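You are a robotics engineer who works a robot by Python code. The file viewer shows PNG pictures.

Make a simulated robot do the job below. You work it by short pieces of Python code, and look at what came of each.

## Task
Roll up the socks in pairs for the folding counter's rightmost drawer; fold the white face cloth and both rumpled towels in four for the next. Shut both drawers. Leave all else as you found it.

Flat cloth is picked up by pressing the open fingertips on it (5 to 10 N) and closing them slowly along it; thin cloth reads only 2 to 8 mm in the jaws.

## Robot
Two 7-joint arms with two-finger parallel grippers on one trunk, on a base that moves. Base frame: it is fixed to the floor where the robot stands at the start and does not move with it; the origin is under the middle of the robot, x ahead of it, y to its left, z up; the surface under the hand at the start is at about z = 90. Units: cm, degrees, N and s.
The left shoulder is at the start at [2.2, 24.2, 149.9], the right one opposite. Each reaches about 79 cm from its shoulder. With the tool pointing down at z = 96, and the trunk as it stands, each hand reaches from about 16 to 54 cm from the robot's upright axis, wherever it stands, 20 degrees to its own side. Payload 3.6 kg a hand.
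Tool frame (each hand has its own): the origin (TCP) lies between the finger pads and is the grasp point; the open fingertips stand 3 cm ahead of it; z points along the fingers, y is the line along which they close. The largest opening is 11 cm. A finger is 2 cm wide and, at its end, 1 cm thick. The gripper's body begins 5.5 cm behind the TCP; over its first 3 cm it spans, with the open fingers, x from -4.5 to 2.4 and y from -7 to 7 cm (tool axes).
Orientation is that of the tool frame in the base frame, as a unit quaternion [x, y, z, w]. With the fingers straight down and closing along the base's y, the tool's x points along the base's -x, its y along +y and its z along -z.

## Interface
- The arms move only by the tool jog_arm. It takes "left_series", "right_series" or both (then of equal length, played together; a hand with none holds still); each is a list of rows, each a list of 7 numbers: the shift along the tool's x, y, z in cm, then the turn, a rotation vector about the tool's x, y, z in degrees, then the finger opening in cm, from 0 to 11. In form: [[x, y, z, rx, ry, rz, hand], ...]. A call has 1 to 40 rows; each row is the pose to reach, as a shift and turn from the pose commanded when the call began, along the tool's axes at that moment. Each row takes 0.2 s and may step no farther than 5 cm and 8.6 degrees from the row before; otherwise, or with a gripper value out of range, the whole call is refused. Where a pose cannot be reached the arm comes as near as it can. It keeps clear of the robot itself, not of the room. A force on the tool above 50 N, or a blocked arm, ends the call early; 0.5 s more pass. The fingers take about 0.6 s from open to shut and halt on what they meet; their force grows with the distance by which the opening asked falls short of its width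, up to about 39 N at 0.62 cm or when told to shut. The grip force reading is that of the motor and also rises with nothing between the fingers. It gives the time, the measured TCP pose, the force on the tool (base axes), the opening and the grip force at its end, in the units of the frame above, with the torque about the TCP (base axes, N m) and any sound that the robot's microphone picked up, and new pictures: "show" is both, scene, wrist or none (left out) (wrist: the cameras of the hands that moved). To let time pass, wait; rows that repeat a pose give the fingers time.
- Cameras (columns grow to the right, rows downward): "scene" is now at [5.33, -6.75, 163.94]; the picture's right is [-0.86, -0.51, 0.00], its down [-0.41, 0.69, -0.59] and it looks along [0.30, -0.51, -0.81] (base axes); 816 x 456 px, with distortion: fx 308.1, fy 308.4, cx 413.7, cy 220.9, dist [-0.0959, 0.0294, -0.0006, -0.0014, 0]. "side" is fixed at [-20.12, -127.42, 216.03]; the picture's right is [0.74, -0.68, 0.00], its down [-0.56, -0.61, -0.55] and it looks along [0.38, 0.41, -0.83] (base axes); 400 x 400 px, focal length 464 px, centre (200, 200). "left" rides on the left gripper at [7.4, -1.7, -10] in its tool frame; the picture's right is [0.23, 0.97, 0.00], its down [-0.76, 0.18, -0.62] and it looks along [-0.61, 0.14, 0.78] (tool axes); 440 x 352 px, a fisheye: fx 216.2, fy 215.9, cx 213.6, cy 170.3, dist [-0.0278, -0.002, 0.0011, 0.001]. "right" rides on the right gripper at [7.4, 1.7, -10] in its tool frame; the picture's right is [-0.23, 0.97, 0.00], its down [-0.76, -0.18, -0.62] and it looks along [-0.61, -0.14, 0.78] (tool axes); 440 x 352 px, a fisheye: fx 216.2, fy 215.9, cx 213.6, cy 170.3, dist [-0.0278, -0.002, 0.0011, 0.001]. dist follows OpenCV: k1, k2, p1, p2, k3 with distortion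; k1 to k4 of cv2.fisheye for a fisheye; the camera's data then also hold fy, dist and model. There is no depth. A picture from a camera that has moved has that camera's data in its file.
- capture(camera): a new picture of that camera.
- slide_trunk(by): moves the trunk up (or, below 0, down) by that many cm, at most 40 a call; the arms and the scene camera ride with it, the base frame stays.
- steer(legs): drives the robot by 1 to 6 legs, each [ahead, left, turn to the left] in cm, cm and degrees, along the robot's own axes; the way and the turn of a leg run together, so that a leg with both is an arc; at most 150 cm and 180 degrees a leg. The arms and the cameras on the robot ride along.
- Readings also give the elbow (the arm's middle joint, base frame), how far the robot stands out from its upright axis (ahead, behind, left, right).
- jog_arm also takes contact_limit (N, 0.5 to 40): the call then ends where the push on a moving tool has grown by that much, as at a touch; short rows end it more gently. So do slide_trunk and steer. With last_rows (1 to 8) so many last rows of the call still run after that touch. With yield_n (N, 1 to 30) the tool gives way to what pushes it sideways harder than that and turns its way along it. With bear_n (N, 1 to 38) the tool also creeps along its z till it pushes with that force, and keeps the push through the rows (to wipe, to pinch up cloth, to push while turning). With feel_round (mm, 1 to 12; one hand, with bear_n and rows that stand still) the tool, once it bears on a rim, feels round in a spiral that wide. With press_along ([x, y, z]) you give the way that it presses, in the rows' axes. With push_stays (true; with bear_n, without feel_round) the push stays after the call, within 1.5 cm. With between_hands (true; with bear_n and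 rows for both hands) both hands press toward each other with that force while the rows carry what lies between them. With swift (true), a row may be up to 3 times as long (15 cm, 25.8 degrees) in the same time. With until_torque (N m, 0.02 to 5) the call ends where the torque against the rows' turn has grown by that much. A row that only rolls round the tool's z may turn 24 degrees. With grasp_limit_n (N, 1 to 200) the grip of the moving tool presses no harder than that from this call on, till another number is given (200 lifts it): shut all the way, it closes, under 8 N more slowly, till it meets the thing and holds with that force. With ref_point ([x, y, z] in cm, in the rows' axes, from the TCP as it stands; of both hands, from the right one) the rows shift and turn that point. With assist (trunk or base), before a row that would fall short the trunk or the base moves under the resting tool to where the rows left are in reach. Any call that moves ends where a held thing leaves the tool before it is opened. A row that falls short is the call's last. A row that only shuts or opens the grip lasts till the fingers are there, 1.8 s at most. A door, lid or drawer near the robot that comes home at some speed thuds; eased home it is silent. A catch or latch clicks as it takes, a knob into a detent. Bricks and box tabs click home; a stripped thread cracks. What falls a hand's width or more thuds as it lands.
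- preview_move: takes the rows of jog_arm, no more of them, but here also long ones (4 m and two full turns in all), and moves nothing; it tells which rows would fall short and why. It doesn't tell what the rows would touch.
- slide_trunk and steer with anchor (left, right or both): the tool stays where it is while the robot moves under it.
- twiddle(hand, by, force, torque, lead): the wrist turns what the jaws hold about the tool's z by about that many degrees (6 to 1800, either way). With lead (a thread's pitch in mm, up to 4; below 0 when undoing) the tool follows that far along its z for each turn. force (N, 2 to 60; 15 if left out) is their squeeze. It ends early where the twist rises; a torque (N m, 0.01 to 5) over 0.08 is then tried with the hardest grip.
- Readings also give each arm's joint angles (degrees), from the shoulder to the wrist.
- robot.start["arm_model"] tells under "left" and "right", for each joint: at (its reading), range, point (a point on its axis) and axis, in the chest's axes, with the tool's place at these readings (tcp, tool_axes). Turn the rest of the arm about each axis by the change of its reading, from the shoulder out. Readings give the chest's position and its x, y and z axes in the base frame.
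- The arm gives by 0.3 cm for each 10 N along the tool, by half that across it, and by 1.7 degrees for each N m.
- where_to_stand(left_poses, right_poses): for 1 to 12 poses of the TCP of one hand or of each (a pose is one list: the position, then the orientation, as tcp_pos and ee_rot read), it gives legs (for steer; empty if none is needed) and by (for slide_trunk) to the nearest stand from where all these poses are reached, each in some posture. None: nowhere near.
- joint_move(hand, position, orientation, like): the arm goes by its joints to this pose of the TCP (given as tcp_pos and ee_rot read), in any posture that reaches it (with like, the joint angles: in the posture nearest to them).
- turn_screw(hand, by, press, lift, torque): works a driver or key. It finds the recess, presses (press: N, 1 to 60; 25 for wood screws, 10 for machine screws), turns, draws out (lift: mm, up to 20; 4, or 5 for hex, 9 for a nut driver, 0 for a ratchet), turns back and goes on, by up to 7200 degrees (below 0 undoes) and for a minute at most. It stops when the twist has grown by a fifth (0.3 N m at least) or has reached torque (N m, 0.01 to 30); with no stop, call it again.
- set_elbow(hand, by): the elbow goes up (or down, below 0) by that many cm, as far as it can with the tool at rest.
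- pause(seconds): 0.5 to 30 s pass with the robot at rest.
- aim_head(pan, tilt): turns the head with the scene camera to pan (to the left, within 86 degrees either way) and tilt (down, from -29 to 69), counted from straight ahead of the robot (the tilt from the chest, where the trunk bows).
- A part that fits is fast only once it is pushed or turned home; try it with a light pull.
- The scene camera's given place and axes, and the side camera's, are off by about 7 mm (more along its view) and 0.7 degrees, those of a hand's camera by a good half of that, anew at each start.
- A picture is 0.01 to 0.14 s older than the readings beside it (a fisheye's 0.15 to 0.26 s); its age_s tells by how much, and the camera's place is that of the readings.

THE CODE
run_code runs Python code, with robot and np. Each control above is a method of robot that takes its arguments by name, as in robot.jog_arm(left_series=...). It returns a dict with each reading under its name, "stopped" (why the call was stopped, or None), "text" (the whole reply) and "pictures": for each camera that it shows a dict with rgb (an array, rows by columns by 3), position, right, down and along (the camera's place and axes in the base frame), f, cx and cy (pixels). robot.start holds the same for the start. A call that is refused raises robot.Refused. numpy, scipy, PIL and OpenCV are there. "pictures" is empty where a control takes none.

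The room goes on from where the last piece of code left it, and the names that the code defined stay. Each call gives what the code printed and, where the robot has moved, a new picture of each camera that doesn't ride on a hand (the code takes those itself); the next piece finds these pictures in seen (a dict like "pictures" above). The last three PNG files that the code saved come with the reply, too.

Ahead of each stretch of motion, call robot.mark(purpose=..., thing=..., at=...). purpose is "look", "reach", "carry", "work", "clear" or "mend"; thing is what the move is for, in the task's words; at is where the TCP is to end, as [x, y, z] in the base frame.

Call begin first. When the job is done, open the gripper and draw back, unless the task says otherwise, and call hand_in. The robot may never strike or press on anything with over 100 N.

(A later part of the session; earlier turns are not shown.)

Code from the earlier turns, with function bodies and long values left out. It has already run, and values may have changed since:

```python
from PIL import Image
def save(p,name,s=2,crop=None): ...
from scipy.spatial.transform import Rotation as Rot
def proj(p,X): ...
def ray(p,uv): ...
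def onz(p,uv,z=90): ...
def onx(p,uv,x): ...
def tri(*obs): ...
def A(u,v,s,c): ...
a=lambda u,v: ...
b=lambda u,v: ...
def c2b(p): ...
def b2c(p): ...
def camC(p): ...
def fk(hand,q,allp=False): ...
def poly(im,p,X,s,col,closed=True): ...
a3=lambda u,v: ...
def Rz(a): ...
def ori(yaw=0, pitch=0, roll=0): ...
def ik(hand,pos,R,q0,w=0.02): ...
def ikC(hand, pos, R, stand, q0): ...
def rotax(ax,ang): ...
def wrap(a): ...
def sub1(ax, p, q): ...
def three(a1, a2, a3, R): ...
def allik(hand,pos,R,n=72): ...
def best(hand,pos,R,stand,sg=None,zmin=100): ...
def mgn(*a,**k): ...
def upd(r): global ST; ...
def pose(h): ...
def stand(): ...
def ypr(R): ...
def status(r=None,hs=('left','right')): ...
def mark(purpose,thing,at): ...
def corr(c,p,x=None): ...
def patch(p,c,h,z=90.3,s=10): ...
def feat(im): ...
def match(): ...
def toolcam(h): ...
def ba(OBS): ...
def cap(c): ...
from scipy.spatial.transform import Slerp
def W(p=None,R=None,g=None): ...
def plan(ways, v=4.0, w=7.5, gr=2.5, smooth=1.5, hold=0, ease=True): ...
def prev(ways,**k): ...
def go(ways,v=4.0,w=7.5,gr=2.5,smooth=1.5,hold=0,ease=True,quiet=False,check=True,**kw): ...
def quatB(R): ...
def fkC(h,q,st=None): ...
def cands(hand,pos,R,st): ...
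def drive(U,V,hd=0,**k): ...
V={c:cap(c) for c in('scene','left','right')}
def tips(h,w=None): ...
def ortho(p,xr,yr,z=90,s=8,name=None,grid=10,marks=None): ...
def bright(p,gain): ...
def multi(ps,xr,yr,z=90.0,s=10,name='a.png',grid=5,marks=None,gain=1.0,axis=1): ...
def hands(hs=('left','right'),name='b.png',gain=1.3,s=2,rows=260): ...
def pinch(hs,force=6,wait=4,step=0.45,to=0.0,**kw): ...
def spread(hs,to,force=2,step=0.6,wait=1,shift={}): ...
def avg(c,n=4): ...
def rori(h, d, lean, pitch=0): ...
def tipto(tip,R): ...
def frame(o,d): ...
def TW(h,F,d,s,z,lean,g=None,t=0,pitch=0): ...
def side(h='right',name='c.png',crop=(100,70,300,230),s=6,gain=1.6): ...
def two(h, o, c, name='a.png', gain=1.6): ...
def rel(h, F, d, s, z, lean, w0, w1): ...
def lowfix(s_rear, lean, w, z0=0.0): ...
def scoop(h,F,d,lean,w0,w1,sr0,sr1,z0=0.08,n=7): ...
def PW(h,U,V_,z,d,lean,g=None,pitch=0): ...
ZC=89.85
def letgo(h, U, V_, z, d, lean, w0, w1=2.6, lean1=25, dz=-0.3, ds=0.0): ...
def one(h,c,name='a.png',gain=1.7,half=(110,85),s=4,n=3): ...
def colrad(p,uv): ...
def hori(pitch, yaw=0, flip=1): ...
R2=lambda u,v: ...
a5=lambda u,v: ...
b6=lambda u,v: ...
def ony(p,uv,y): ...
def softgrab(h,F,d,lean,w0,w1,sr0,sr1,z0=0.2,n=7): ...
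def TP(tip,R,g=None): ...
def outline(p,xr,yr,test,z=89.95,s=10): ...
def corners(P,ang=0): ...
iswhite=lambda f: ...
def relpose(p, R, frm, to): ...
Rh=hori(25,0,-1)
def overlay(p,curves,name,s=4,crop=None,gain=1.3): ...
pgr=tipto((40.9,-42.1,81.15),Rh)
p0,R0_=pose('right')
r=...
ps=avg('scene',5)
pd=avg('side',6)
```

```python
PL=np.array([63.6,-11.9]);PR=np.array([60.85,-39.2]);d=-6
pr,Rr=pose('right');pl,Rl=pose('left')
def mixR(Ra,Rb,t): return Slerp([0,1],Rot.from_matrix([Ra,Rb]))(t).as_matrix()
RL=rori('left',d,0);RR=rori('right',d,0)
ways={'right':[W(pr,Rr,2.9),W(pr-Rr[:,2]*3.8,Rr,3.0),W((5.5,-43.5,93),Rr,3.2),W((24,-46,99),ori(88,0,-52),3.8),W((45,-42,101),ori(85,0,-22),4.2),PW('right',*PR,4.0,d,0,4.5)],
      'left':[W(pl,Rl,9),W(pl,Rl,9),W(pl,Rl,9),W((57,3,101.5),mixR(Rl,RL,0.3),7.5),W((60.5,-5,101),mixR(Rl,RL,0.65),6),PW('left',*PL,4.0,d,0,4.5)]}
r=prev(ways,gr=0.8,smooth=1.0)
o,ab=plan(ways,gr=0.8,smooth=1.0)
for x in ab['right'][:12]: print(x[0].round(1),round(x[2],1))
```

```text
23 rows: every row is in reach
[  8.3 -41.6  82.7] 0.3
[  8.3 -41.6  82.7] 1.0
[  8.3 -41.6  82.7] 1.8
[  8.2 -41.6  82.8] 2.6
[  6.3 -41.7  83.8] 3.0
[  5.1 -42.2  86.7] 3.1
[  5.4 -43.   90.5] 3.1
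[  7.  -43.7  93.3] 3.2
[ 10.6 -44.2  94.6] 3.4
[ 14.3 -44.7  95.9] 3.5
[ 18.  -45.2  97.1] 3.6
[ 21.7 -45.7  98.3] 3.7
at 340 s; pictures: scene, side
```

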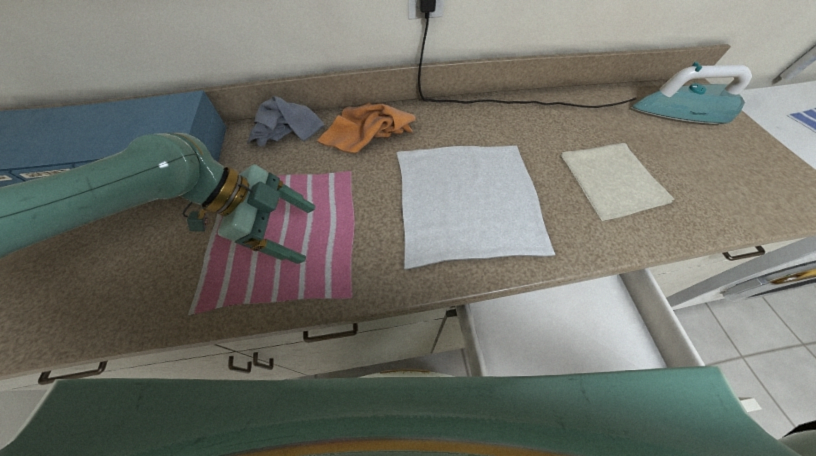

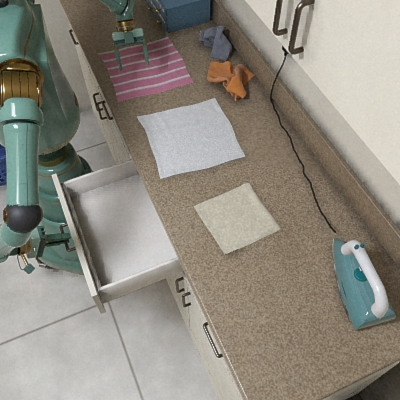

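```python
mark('clear','handle of the second drawer from the right',pr-Rr[:,2]*4)
go({'right':[W(pr,Rr,2.9),W(pr-Rr[:,2]*4,Rr,3.0)]},gr=1.2,v=2.5,smooth=0,ease=False,quiet=True)
ways={h:w[2:] for h,w in ways.items()}
mark('reach','white face cloth',ways['right'][-1][0])
r=go(ways)
for h in('left','right'): V[h]=avg(h,3)
im=[ortho(bright(V['left'],1.2),(44,84),(-24,0),90.05,18,grid=5,marks=tips('left')),ortho(bright(V['right'],1.2),(41,81),(-51,-27),90.05,18,grid=5,marks=tips('right'))]
Image.fromarray(np.concatenate(im,1)).save('a.png'); hands()
```

```text
| left joints allow a turn about the tool's z of: [170.0, -170.0]
  | right joints allow a turn about the tool's z of: [190.0, -140.0]
t 346.5 stand [ 14.8  -2.4  -9.3 132.1]
  right [ 60.82 -39.15  96.95] ypr [83.9 -0.1  0.1] w 4.37 gf 0.1 F [-0.4 -0.4 -0.1] q [  50   34  -46   78   92 -118  -25] el [ 33. -46. 115.]
  left [ 63.55 -11.83  96.88] ypr [-96.1   0.2   0.1] w 4.62 gf 0.0 F [-0.2 -0.4 -0.4] q [ 74   3 -90  63 102 -96   4] el [ 52.  14. 122.]
at 347 s; pictures: scene, side, a.png, b.png
```

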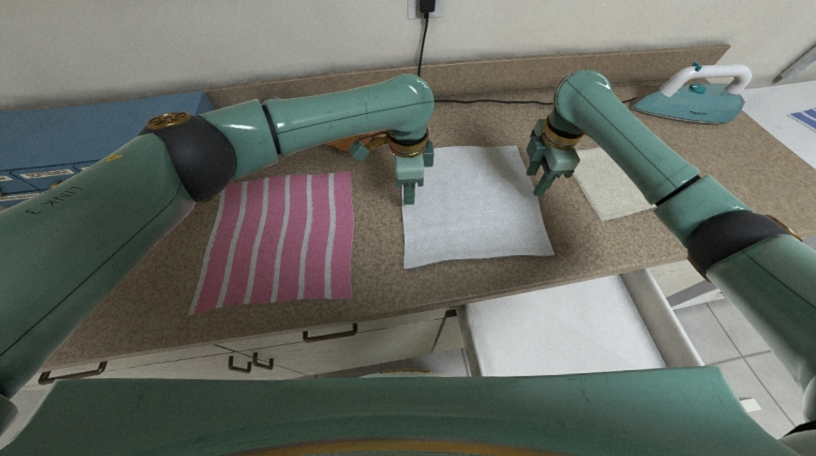

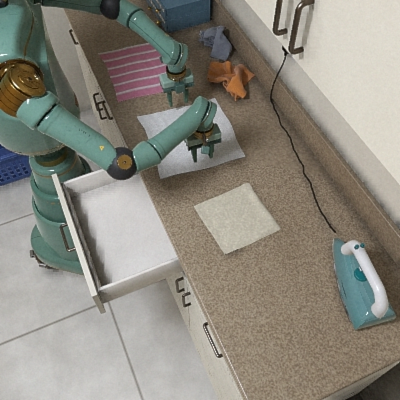

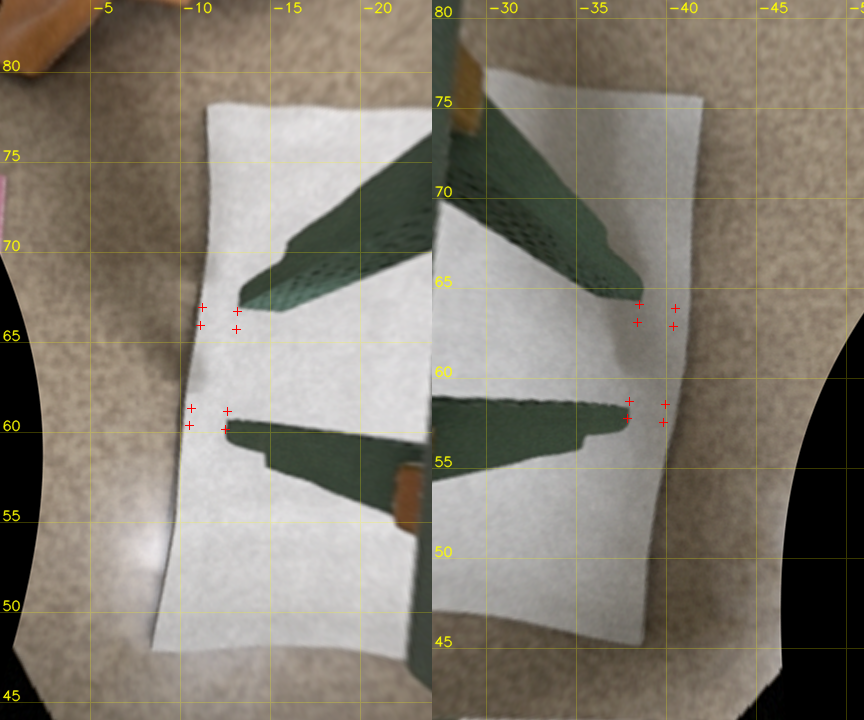

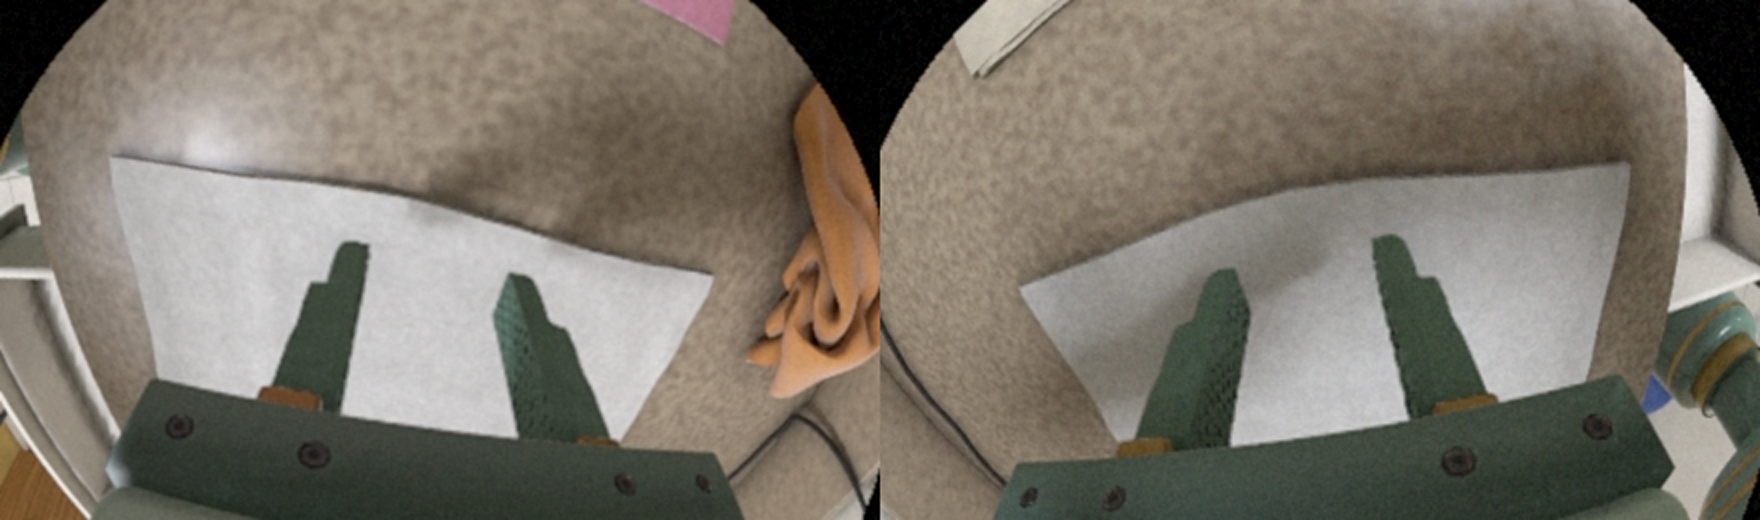

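```python
PL=np.array([63.15,-12.0]);PR=np.array([60.4,-39.35])
ways={'left':[PW('left',*PL,0.4,d,0,4.5)],'right':[PW('right',*PR,0.4,d,0,4.5)]}
mark('reach','white face cloth',ways['right'][-1][0])
go(ways,v=1.5,quiet=True)
r=pinch(['left','right'],force=6,wait=3)
hands()
```

```text
| left_mean force: [-0.31, -0.34, 5.76]
  | right_mean force: [-0.13, 0.49, 5.71]
  | left joints allow a turn about the tool's z of: [170.0, -170.0]
  | right joints allow a turn about the tool's z of: [200.0, -140.0]
t 357.7 stand [ 14.8  -2.4  -9.3 132.1]
  left [ 63.24 -12.06  93.09] ypr [-95.9  -0.1   0.1] w 0.62 gf 19.4 F [-0.6 -0.1  6.7] q [ 69   0 -90  57  97 -92   0] el [ 50.  13. 120.]
  right [ 60.41 -39.35  93.19] ypr [84.   0.1 -0.3] w 0.62 gf 17.0 F [-0.5  1.1  5.6] q [  46   33  -46   75   86 -111  -31] el [ 32. -46. 113.]
at 358 s; pictures: scene, side, b.png
```

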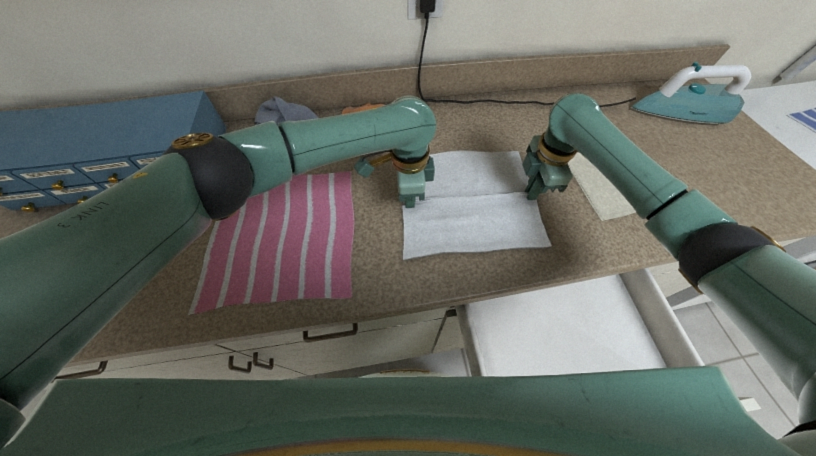

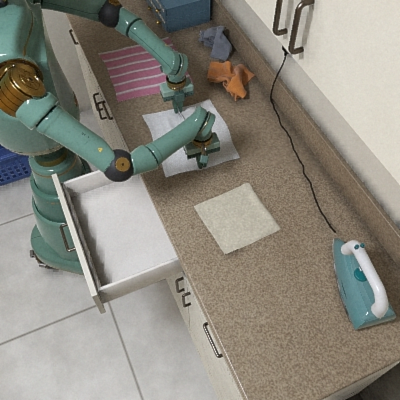

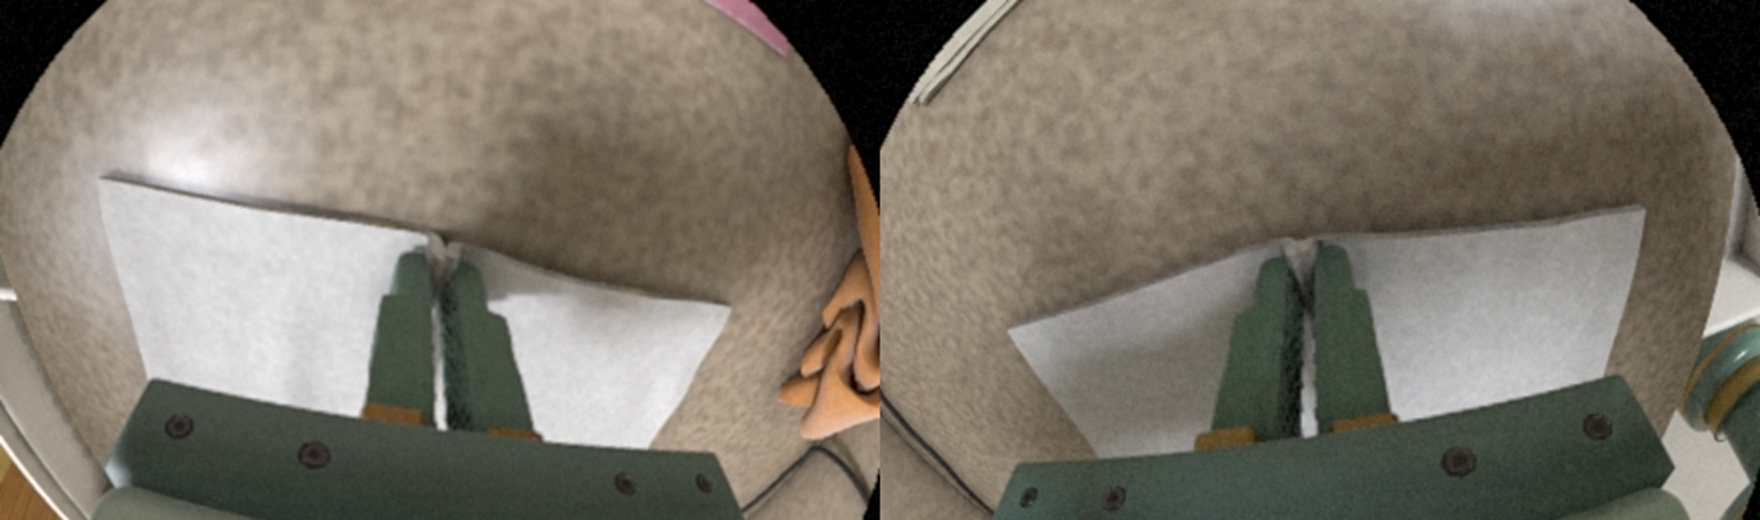

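```python
def pair(c,half,z,d,lean,g=0,pl=0,pr=0):
    n=np.array([-np.sin(np.radians(d)),np.cos(np.radians(d))]);c=np.array(c,float)
    return PW('left',*(c+n*half),z,d,lean,g,pl),PW('right',*(c-n*half),z,d,lean,g,pr)
def pways(L): return {'left':[x[0] for x in L],'right':[x[1] for x in L]}
pl=pose('left')[0];pr=pose('right')[0];c0=(pl+pr)[:2]/2;half=np.linalg.norm(pl-pr)/2;print(c0,half)
ways=pways([pair(c0,half+0.05,6,d,0),pair(c0+[1,-0.1],half+0.1,12,d,0),pair(c0+[4.2,-0.45],half+0.1,16,d,-5)])
r=prev(ways,v=2)
if 'every row' in r['text']:
    mark('work','white face cloth',ways['right'][-1][0])
    go(ways,v=2)
    hands(rows=300)
    save(avg('side',3),'a.png',6,crop=(120,60,280,200))
```

```text
[ 61.82 -25.7 ] 13.719450608533856
10 rows: every row is in reach
  | left joints allow a turn about the tool's z of: [180.0, -190.0]
  | right joints allow a turn about the tool's z of: [190.0, -160.0]
t 360.2 stand [ 14.8  -2.4  -9.3 132.1]
  left [ 67.25 -12.41 108.57] ypr [-96.   -0.2   4.8] w 0.62 gf 18.4 F [-0.5 -1.5 -0.5] q [  85    3  -85   64  110 -107    9] el [ 53.  14. 128.]
  right [ 64.42 -39.81 108.56] ypr [84.2 -0.1 -4.5] w 0.62 gf 16.6 F [-0.1  0.8 -0.4] q [  64   35  -48   79  105 -129  -17] el [ 36. -47. 121.]
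at 361 s; pictures: scene, side, b.png, a.png
```

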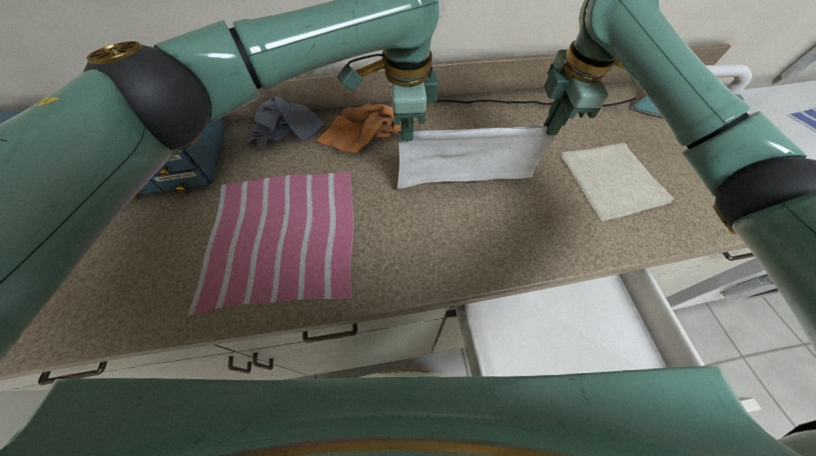

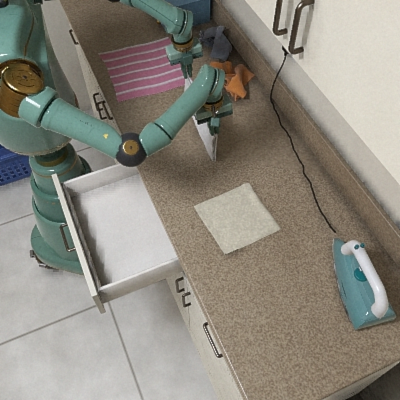

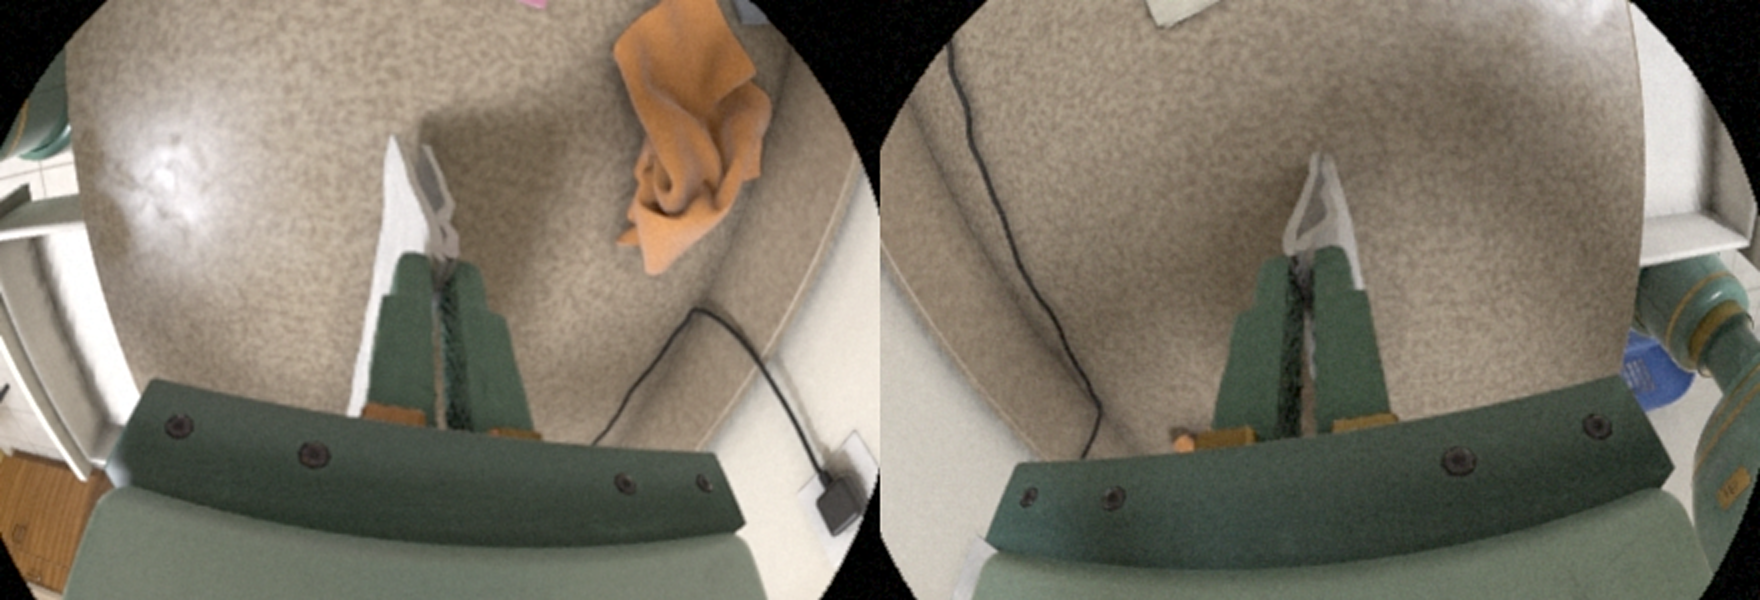

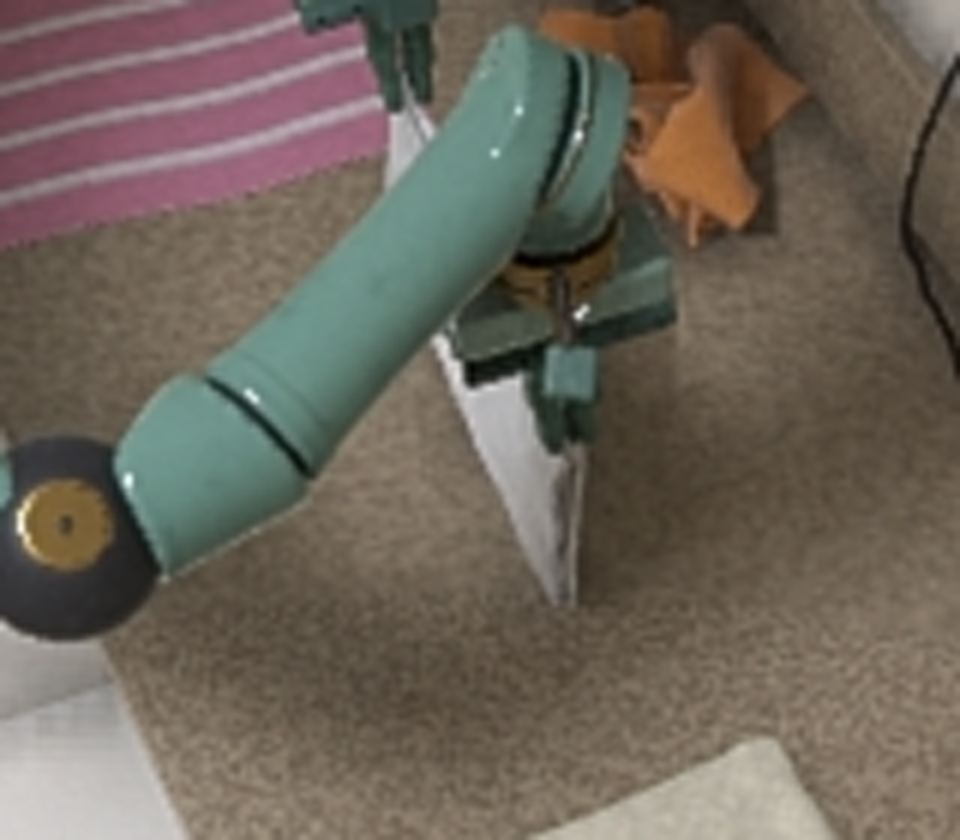

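```python
V['or_l0']=avg('left',5)
dv=np.array([np.cos(np.radians(d)),np.sin(np.radians(d))]);c1=c0+[4.2,-0.45]
ways=pways([pair(c1+dv*s_,half+0.1,z,d,l) for s_,z,l in[(-1.8,13.4,-8),(-6,11.2,-15),(-11,6.3,-25),(-16.3,1.15,-35)]])
r=prev(ways,v=1.5)
if 'every row' in r['text']:
    mark('work','white face cloth',ways['right'][-1][0])
    go(ways,v=1.5)
    hands(rows=300)
    multi([avg('scene',3),avg('side',3)],(38,76),(-50,2),z=90.3,s=14,name='a.png')
```

```text
18 rows: every row is in reach
  | left joints allow a turn about the tool's z of: [250.0, -170.0]
  | right joints allow a turn about the tool's z of: [190.0, -180.0]
t 365.4 stand [ 14.8  -2.4  -9.3 132.1]
  left [ 49.48 -10.52  93.38] ypr [-96.2   0.1  35.1] w 0.62 gf 18.8 F [-1.  -1.5 -0.1] q [  68    5 -113  106   62 -111   64] el [ 50.  16. 118.]
  right [ 46.73 -37.99  93.36] ypr [ 83.6  -0.1 -35.2] w 0.62 gf 16.7 F [ 0.1  1.  -0.6] q [  3  59 -36 126  35 -71 -16] el [ 13. -53. 114.]
at 365 s; pictures: scene, side, b.png, a.png
```

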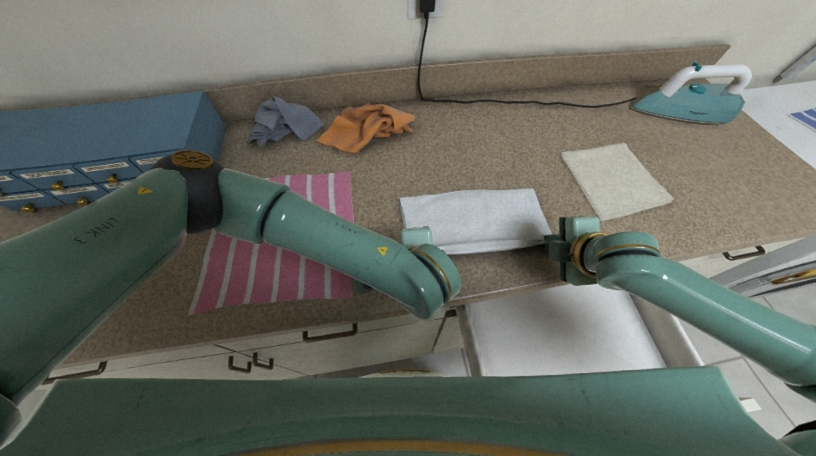

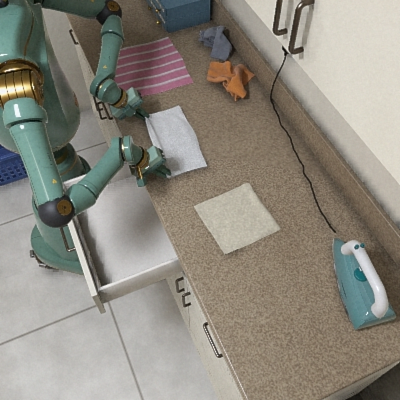

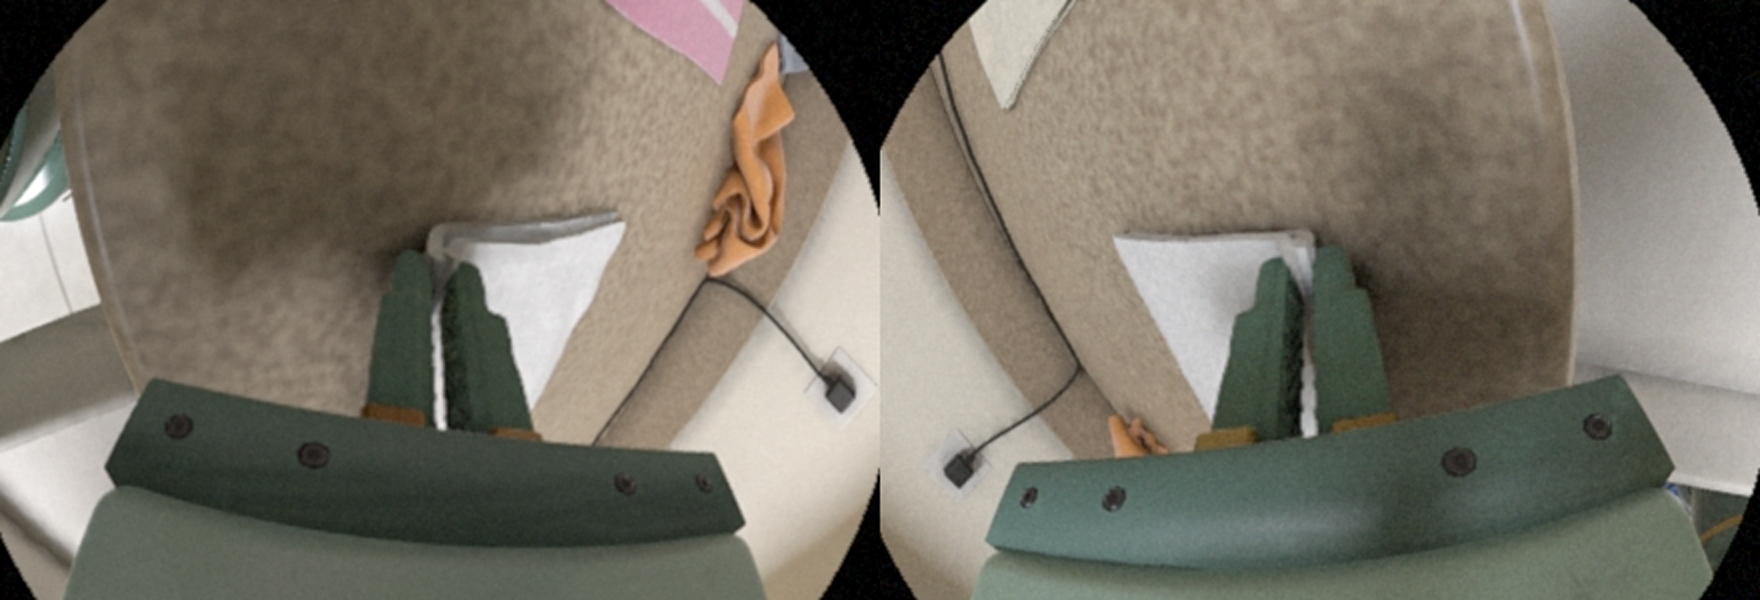

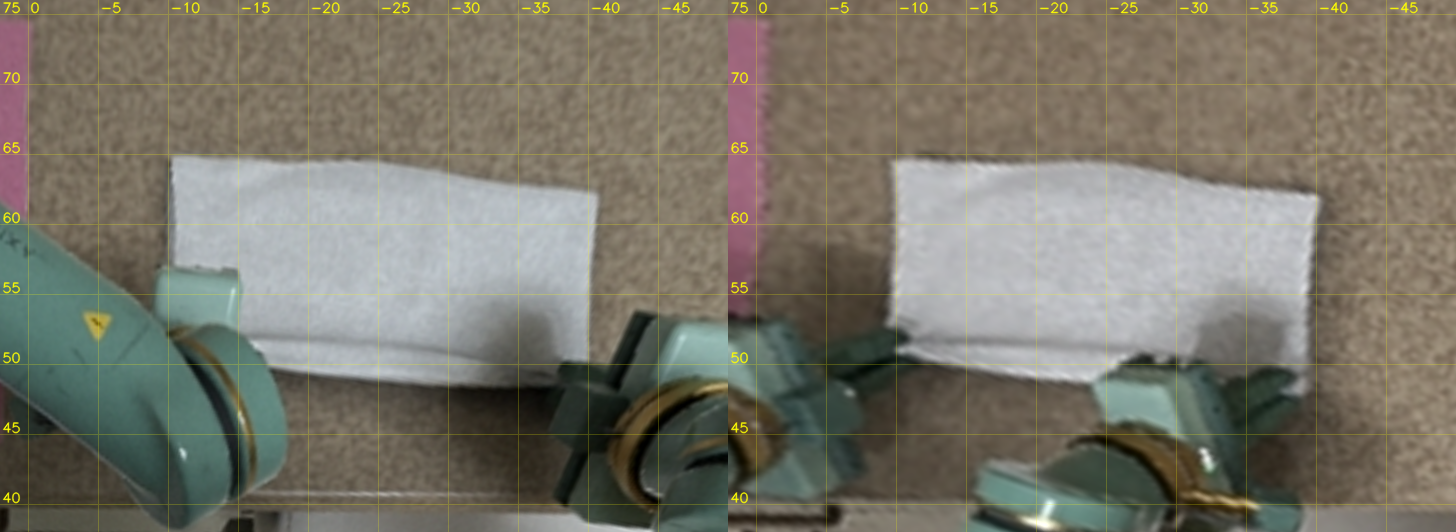

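```python
c2_=c1+dv*-16.3
ways=pways([pair(c2_+dv*s_,half+0.1,z,d,l,g) for s_,z,l,g in[(0,1.25,-35,1.0),(-0.5,1.5,-35,2.0),(-1.3,1.8,-35,3.0),(-2.6,2.2,-35,3.0)]])
mark('clear','white face cloth',ways['right'][-1][0])
go(ways,v=0.9,gr=0.8,smooth=0,ease=False,quiet=True)
e1=pair(c2_+dv*-4.2,half+0.1,5.5,d,-32,3.4)
PM=np.array([55.6,-24.6])
ways={'left':[e1[0],W((50,0,103),ori(-90,8,22),4.0),W((58,12,108),ori(-80,18,5),4.5)],
      'right':[e1[1],W((50,-32,101),ori(45,0,-14),5),W((PM[0],PM[1],ZC+3+5),ori(-5,0),6.5)]}
r=prev(ways)
if 'every row' in r['text']:
    mark('reach','white face cloth',ways['right'][-1][0])
    go(ways)
    hands(rows=300)
    multi([avg('scene',3),avg('side',3),avg('right',3)],(40,72),(-45,-5),z=90.3,s=14,name='a.png',marks=tips('right'))
```

```text
16 rows: every row is in reach
  | left joints allow a turn about the tool's z of: [210.0, -150.0]
  | right joints allow a turn about the tool's z of: [80.0, -270.0]
t 373.5 stand [ 14.8  -2.4  -9.3 132.1]
  left [ 58.05  12.02 108.08] ypr [-80.1  17.9   4.8] w 4.31 gf 0.0 F [-0.1 -0.3 -0.2] q [  40   51  -38  124  105 -114   22] el [ 41.  41. 117.]
  right [ 55.64 -24.59  97.92] ypr [-4.8 -0.   0.2] w 6.58 gf 0.1 F [-0.  -0.3 -0.2] q [  44   25  -50   98   97 -134   96] el [ 33. -42. 111.]
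at 374 s; pictures: scene, side, b.png, a.png
```

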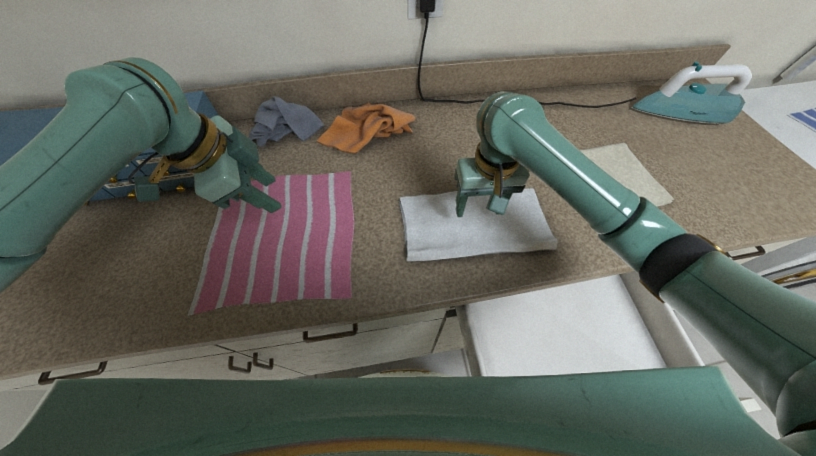

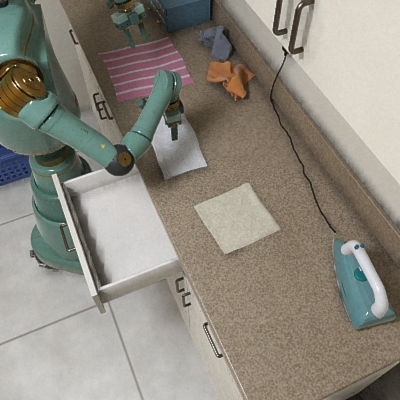

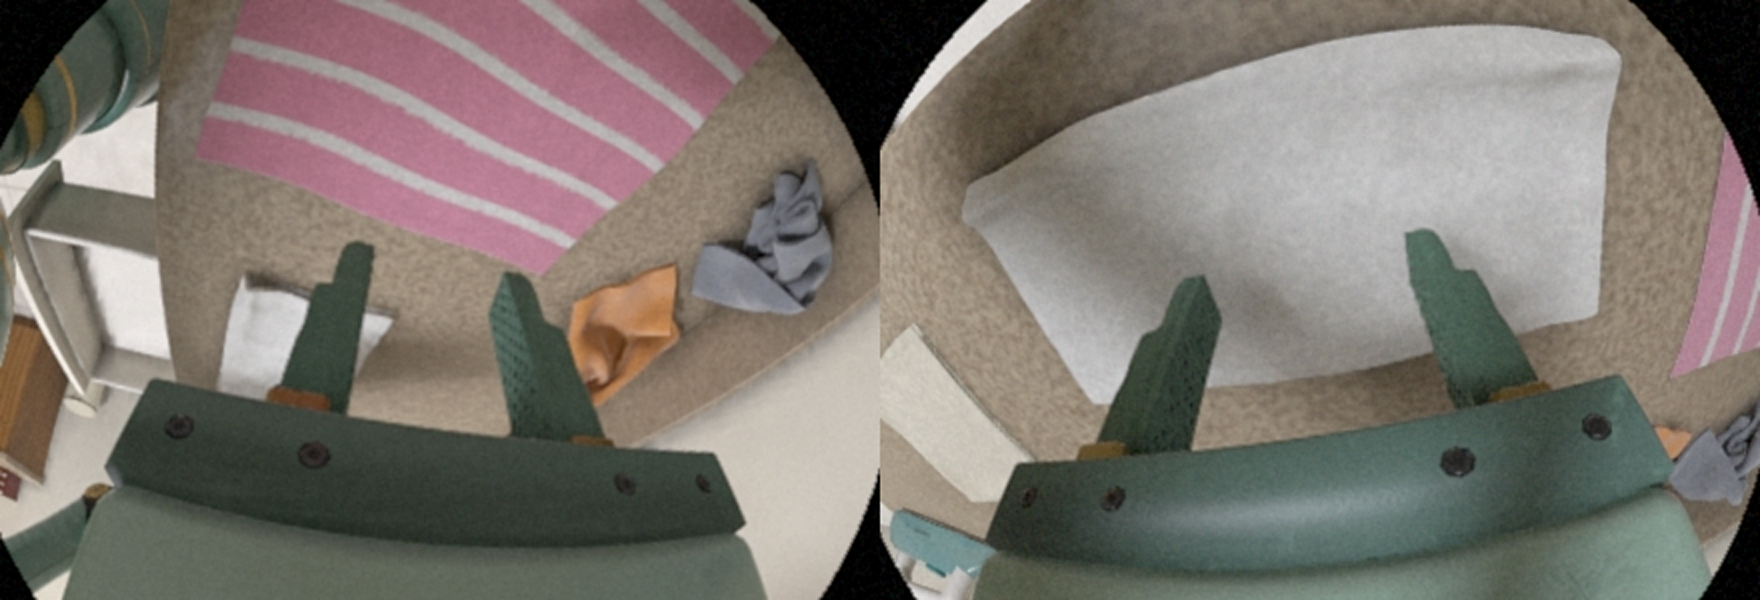

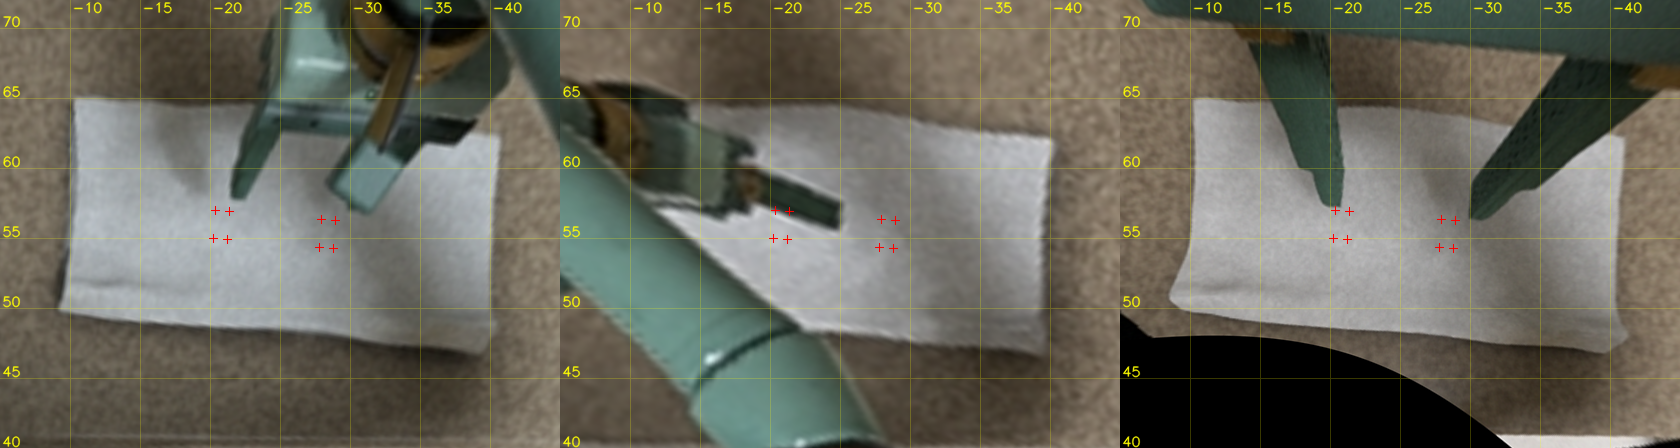

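```python
V['tw_l1']=avg('left',6)
p=np.array([56.0,-25.1,ZC+3+0.65])
mark('reach','white face cloth',p)
go({'right':[W(p,ori(-5,0),6.2)]},v=1.8,quiet=True)
r=pinch(['right'],force=7,wait=2,step=0.6)
hands(('right',),rows=300,s=3)
save(avg('scene',3),'a.png',5,crop=(380,140,600,280))
```

```text
| left_mean force: [-0.19, -0.22, -0.21]
  | right_mean force: [-0.3, -0.3, 6.51]
  | right joints allow a turn about the tool's z of: [110.0, -250.0]
t 380.2 stand [ 14.8  -2.4  -9.3 132.1]
  right [ 55.96 -25.11  93.4 ] ypr [-5.1  0.3  0.1] w 0.92 gf 38.8 F [-0.4 -0.9  7.6] q [  38   22  -47   93   85 -126   85] el [ 32. -40. 109.]
at 380 s; pictures: scene, side, b.png, a.png
```

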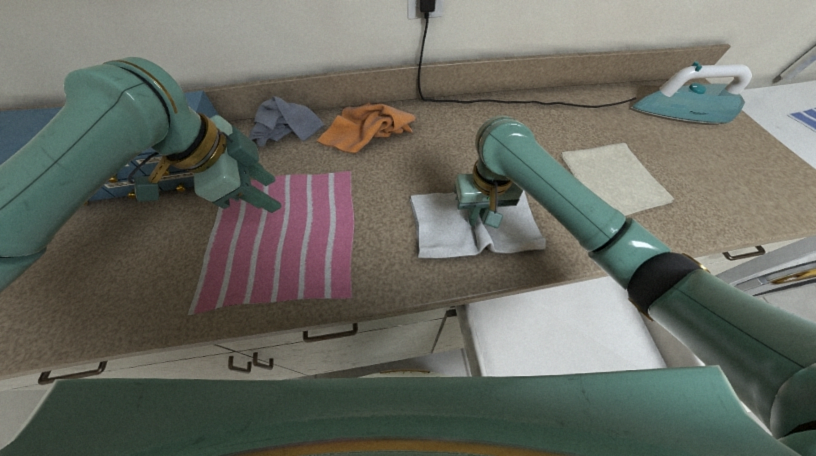

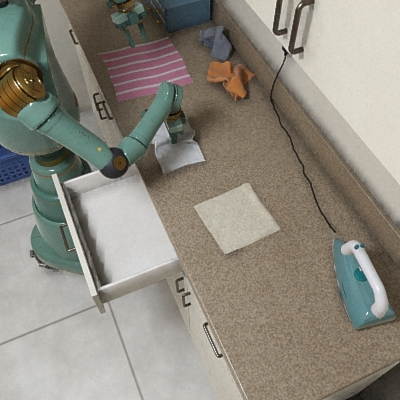

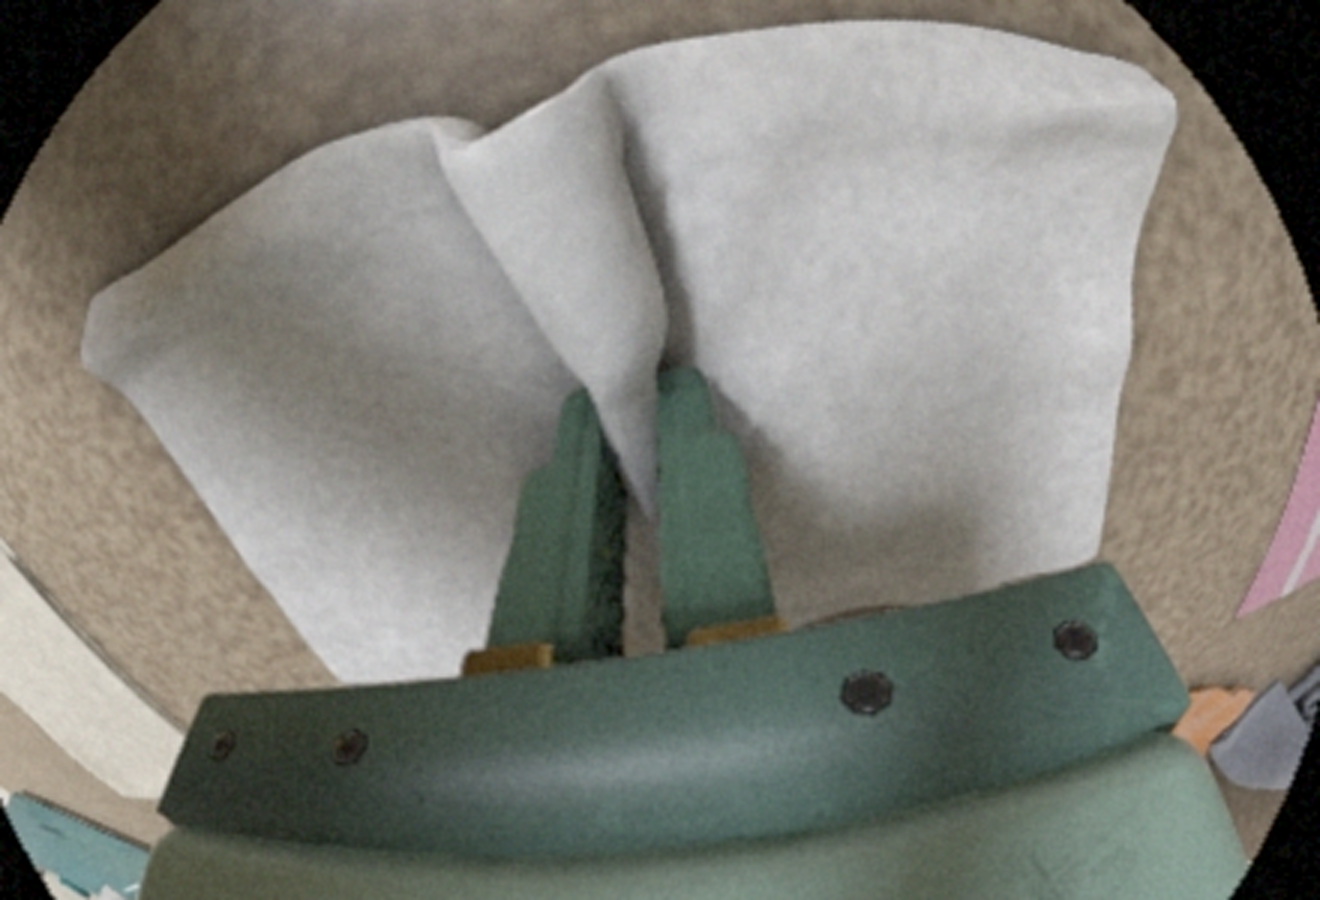

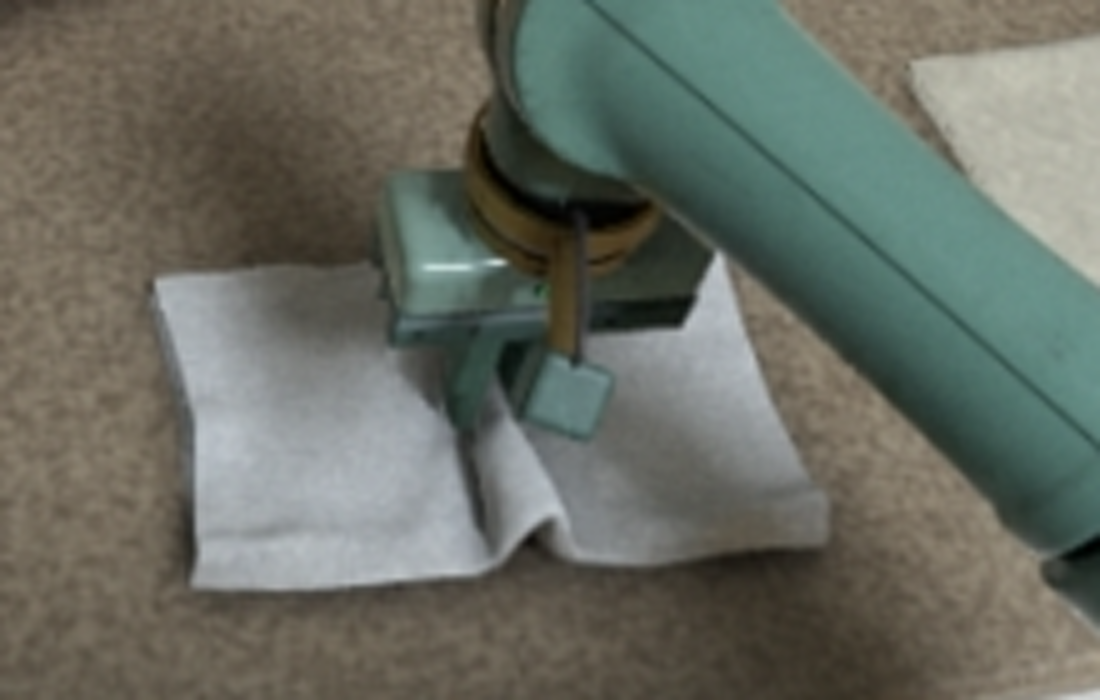

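```python
p0,R0_=pose('right')
mark('work','white face cloth',p0+[-1.5,-1.5,16])
go({'right':[W(p0+[0,0,11],R0_),W(p0+[-1.5,-1.5,16],R0_)]},v=1.8)
hands(('right',),rows=300,s=3)
ps=avg('scene',3);pd=avg('side',3)
save(np.concatenate([ps['rgb'][110:270,400:600],pd['rgb'][50:210,80:280]],1),'a.png',4)
```

```text
| right joints allow a turn about the tool's z of: [70.0, -300.0]
t 382.8 stand [ 14.8  -2.4  -9.3 132. ]
  right [ 54.45 -26.66 109.14] ypr [-5.2  0.3  0.3] w 0.9 gf 38.0 F [-0.3 -0.1 -0.4] q [  63   35  -59  108  123 -139  112] el [ 36. -47. 120.]
at 386 s; pictures: scene, side, b.png, a.png
```

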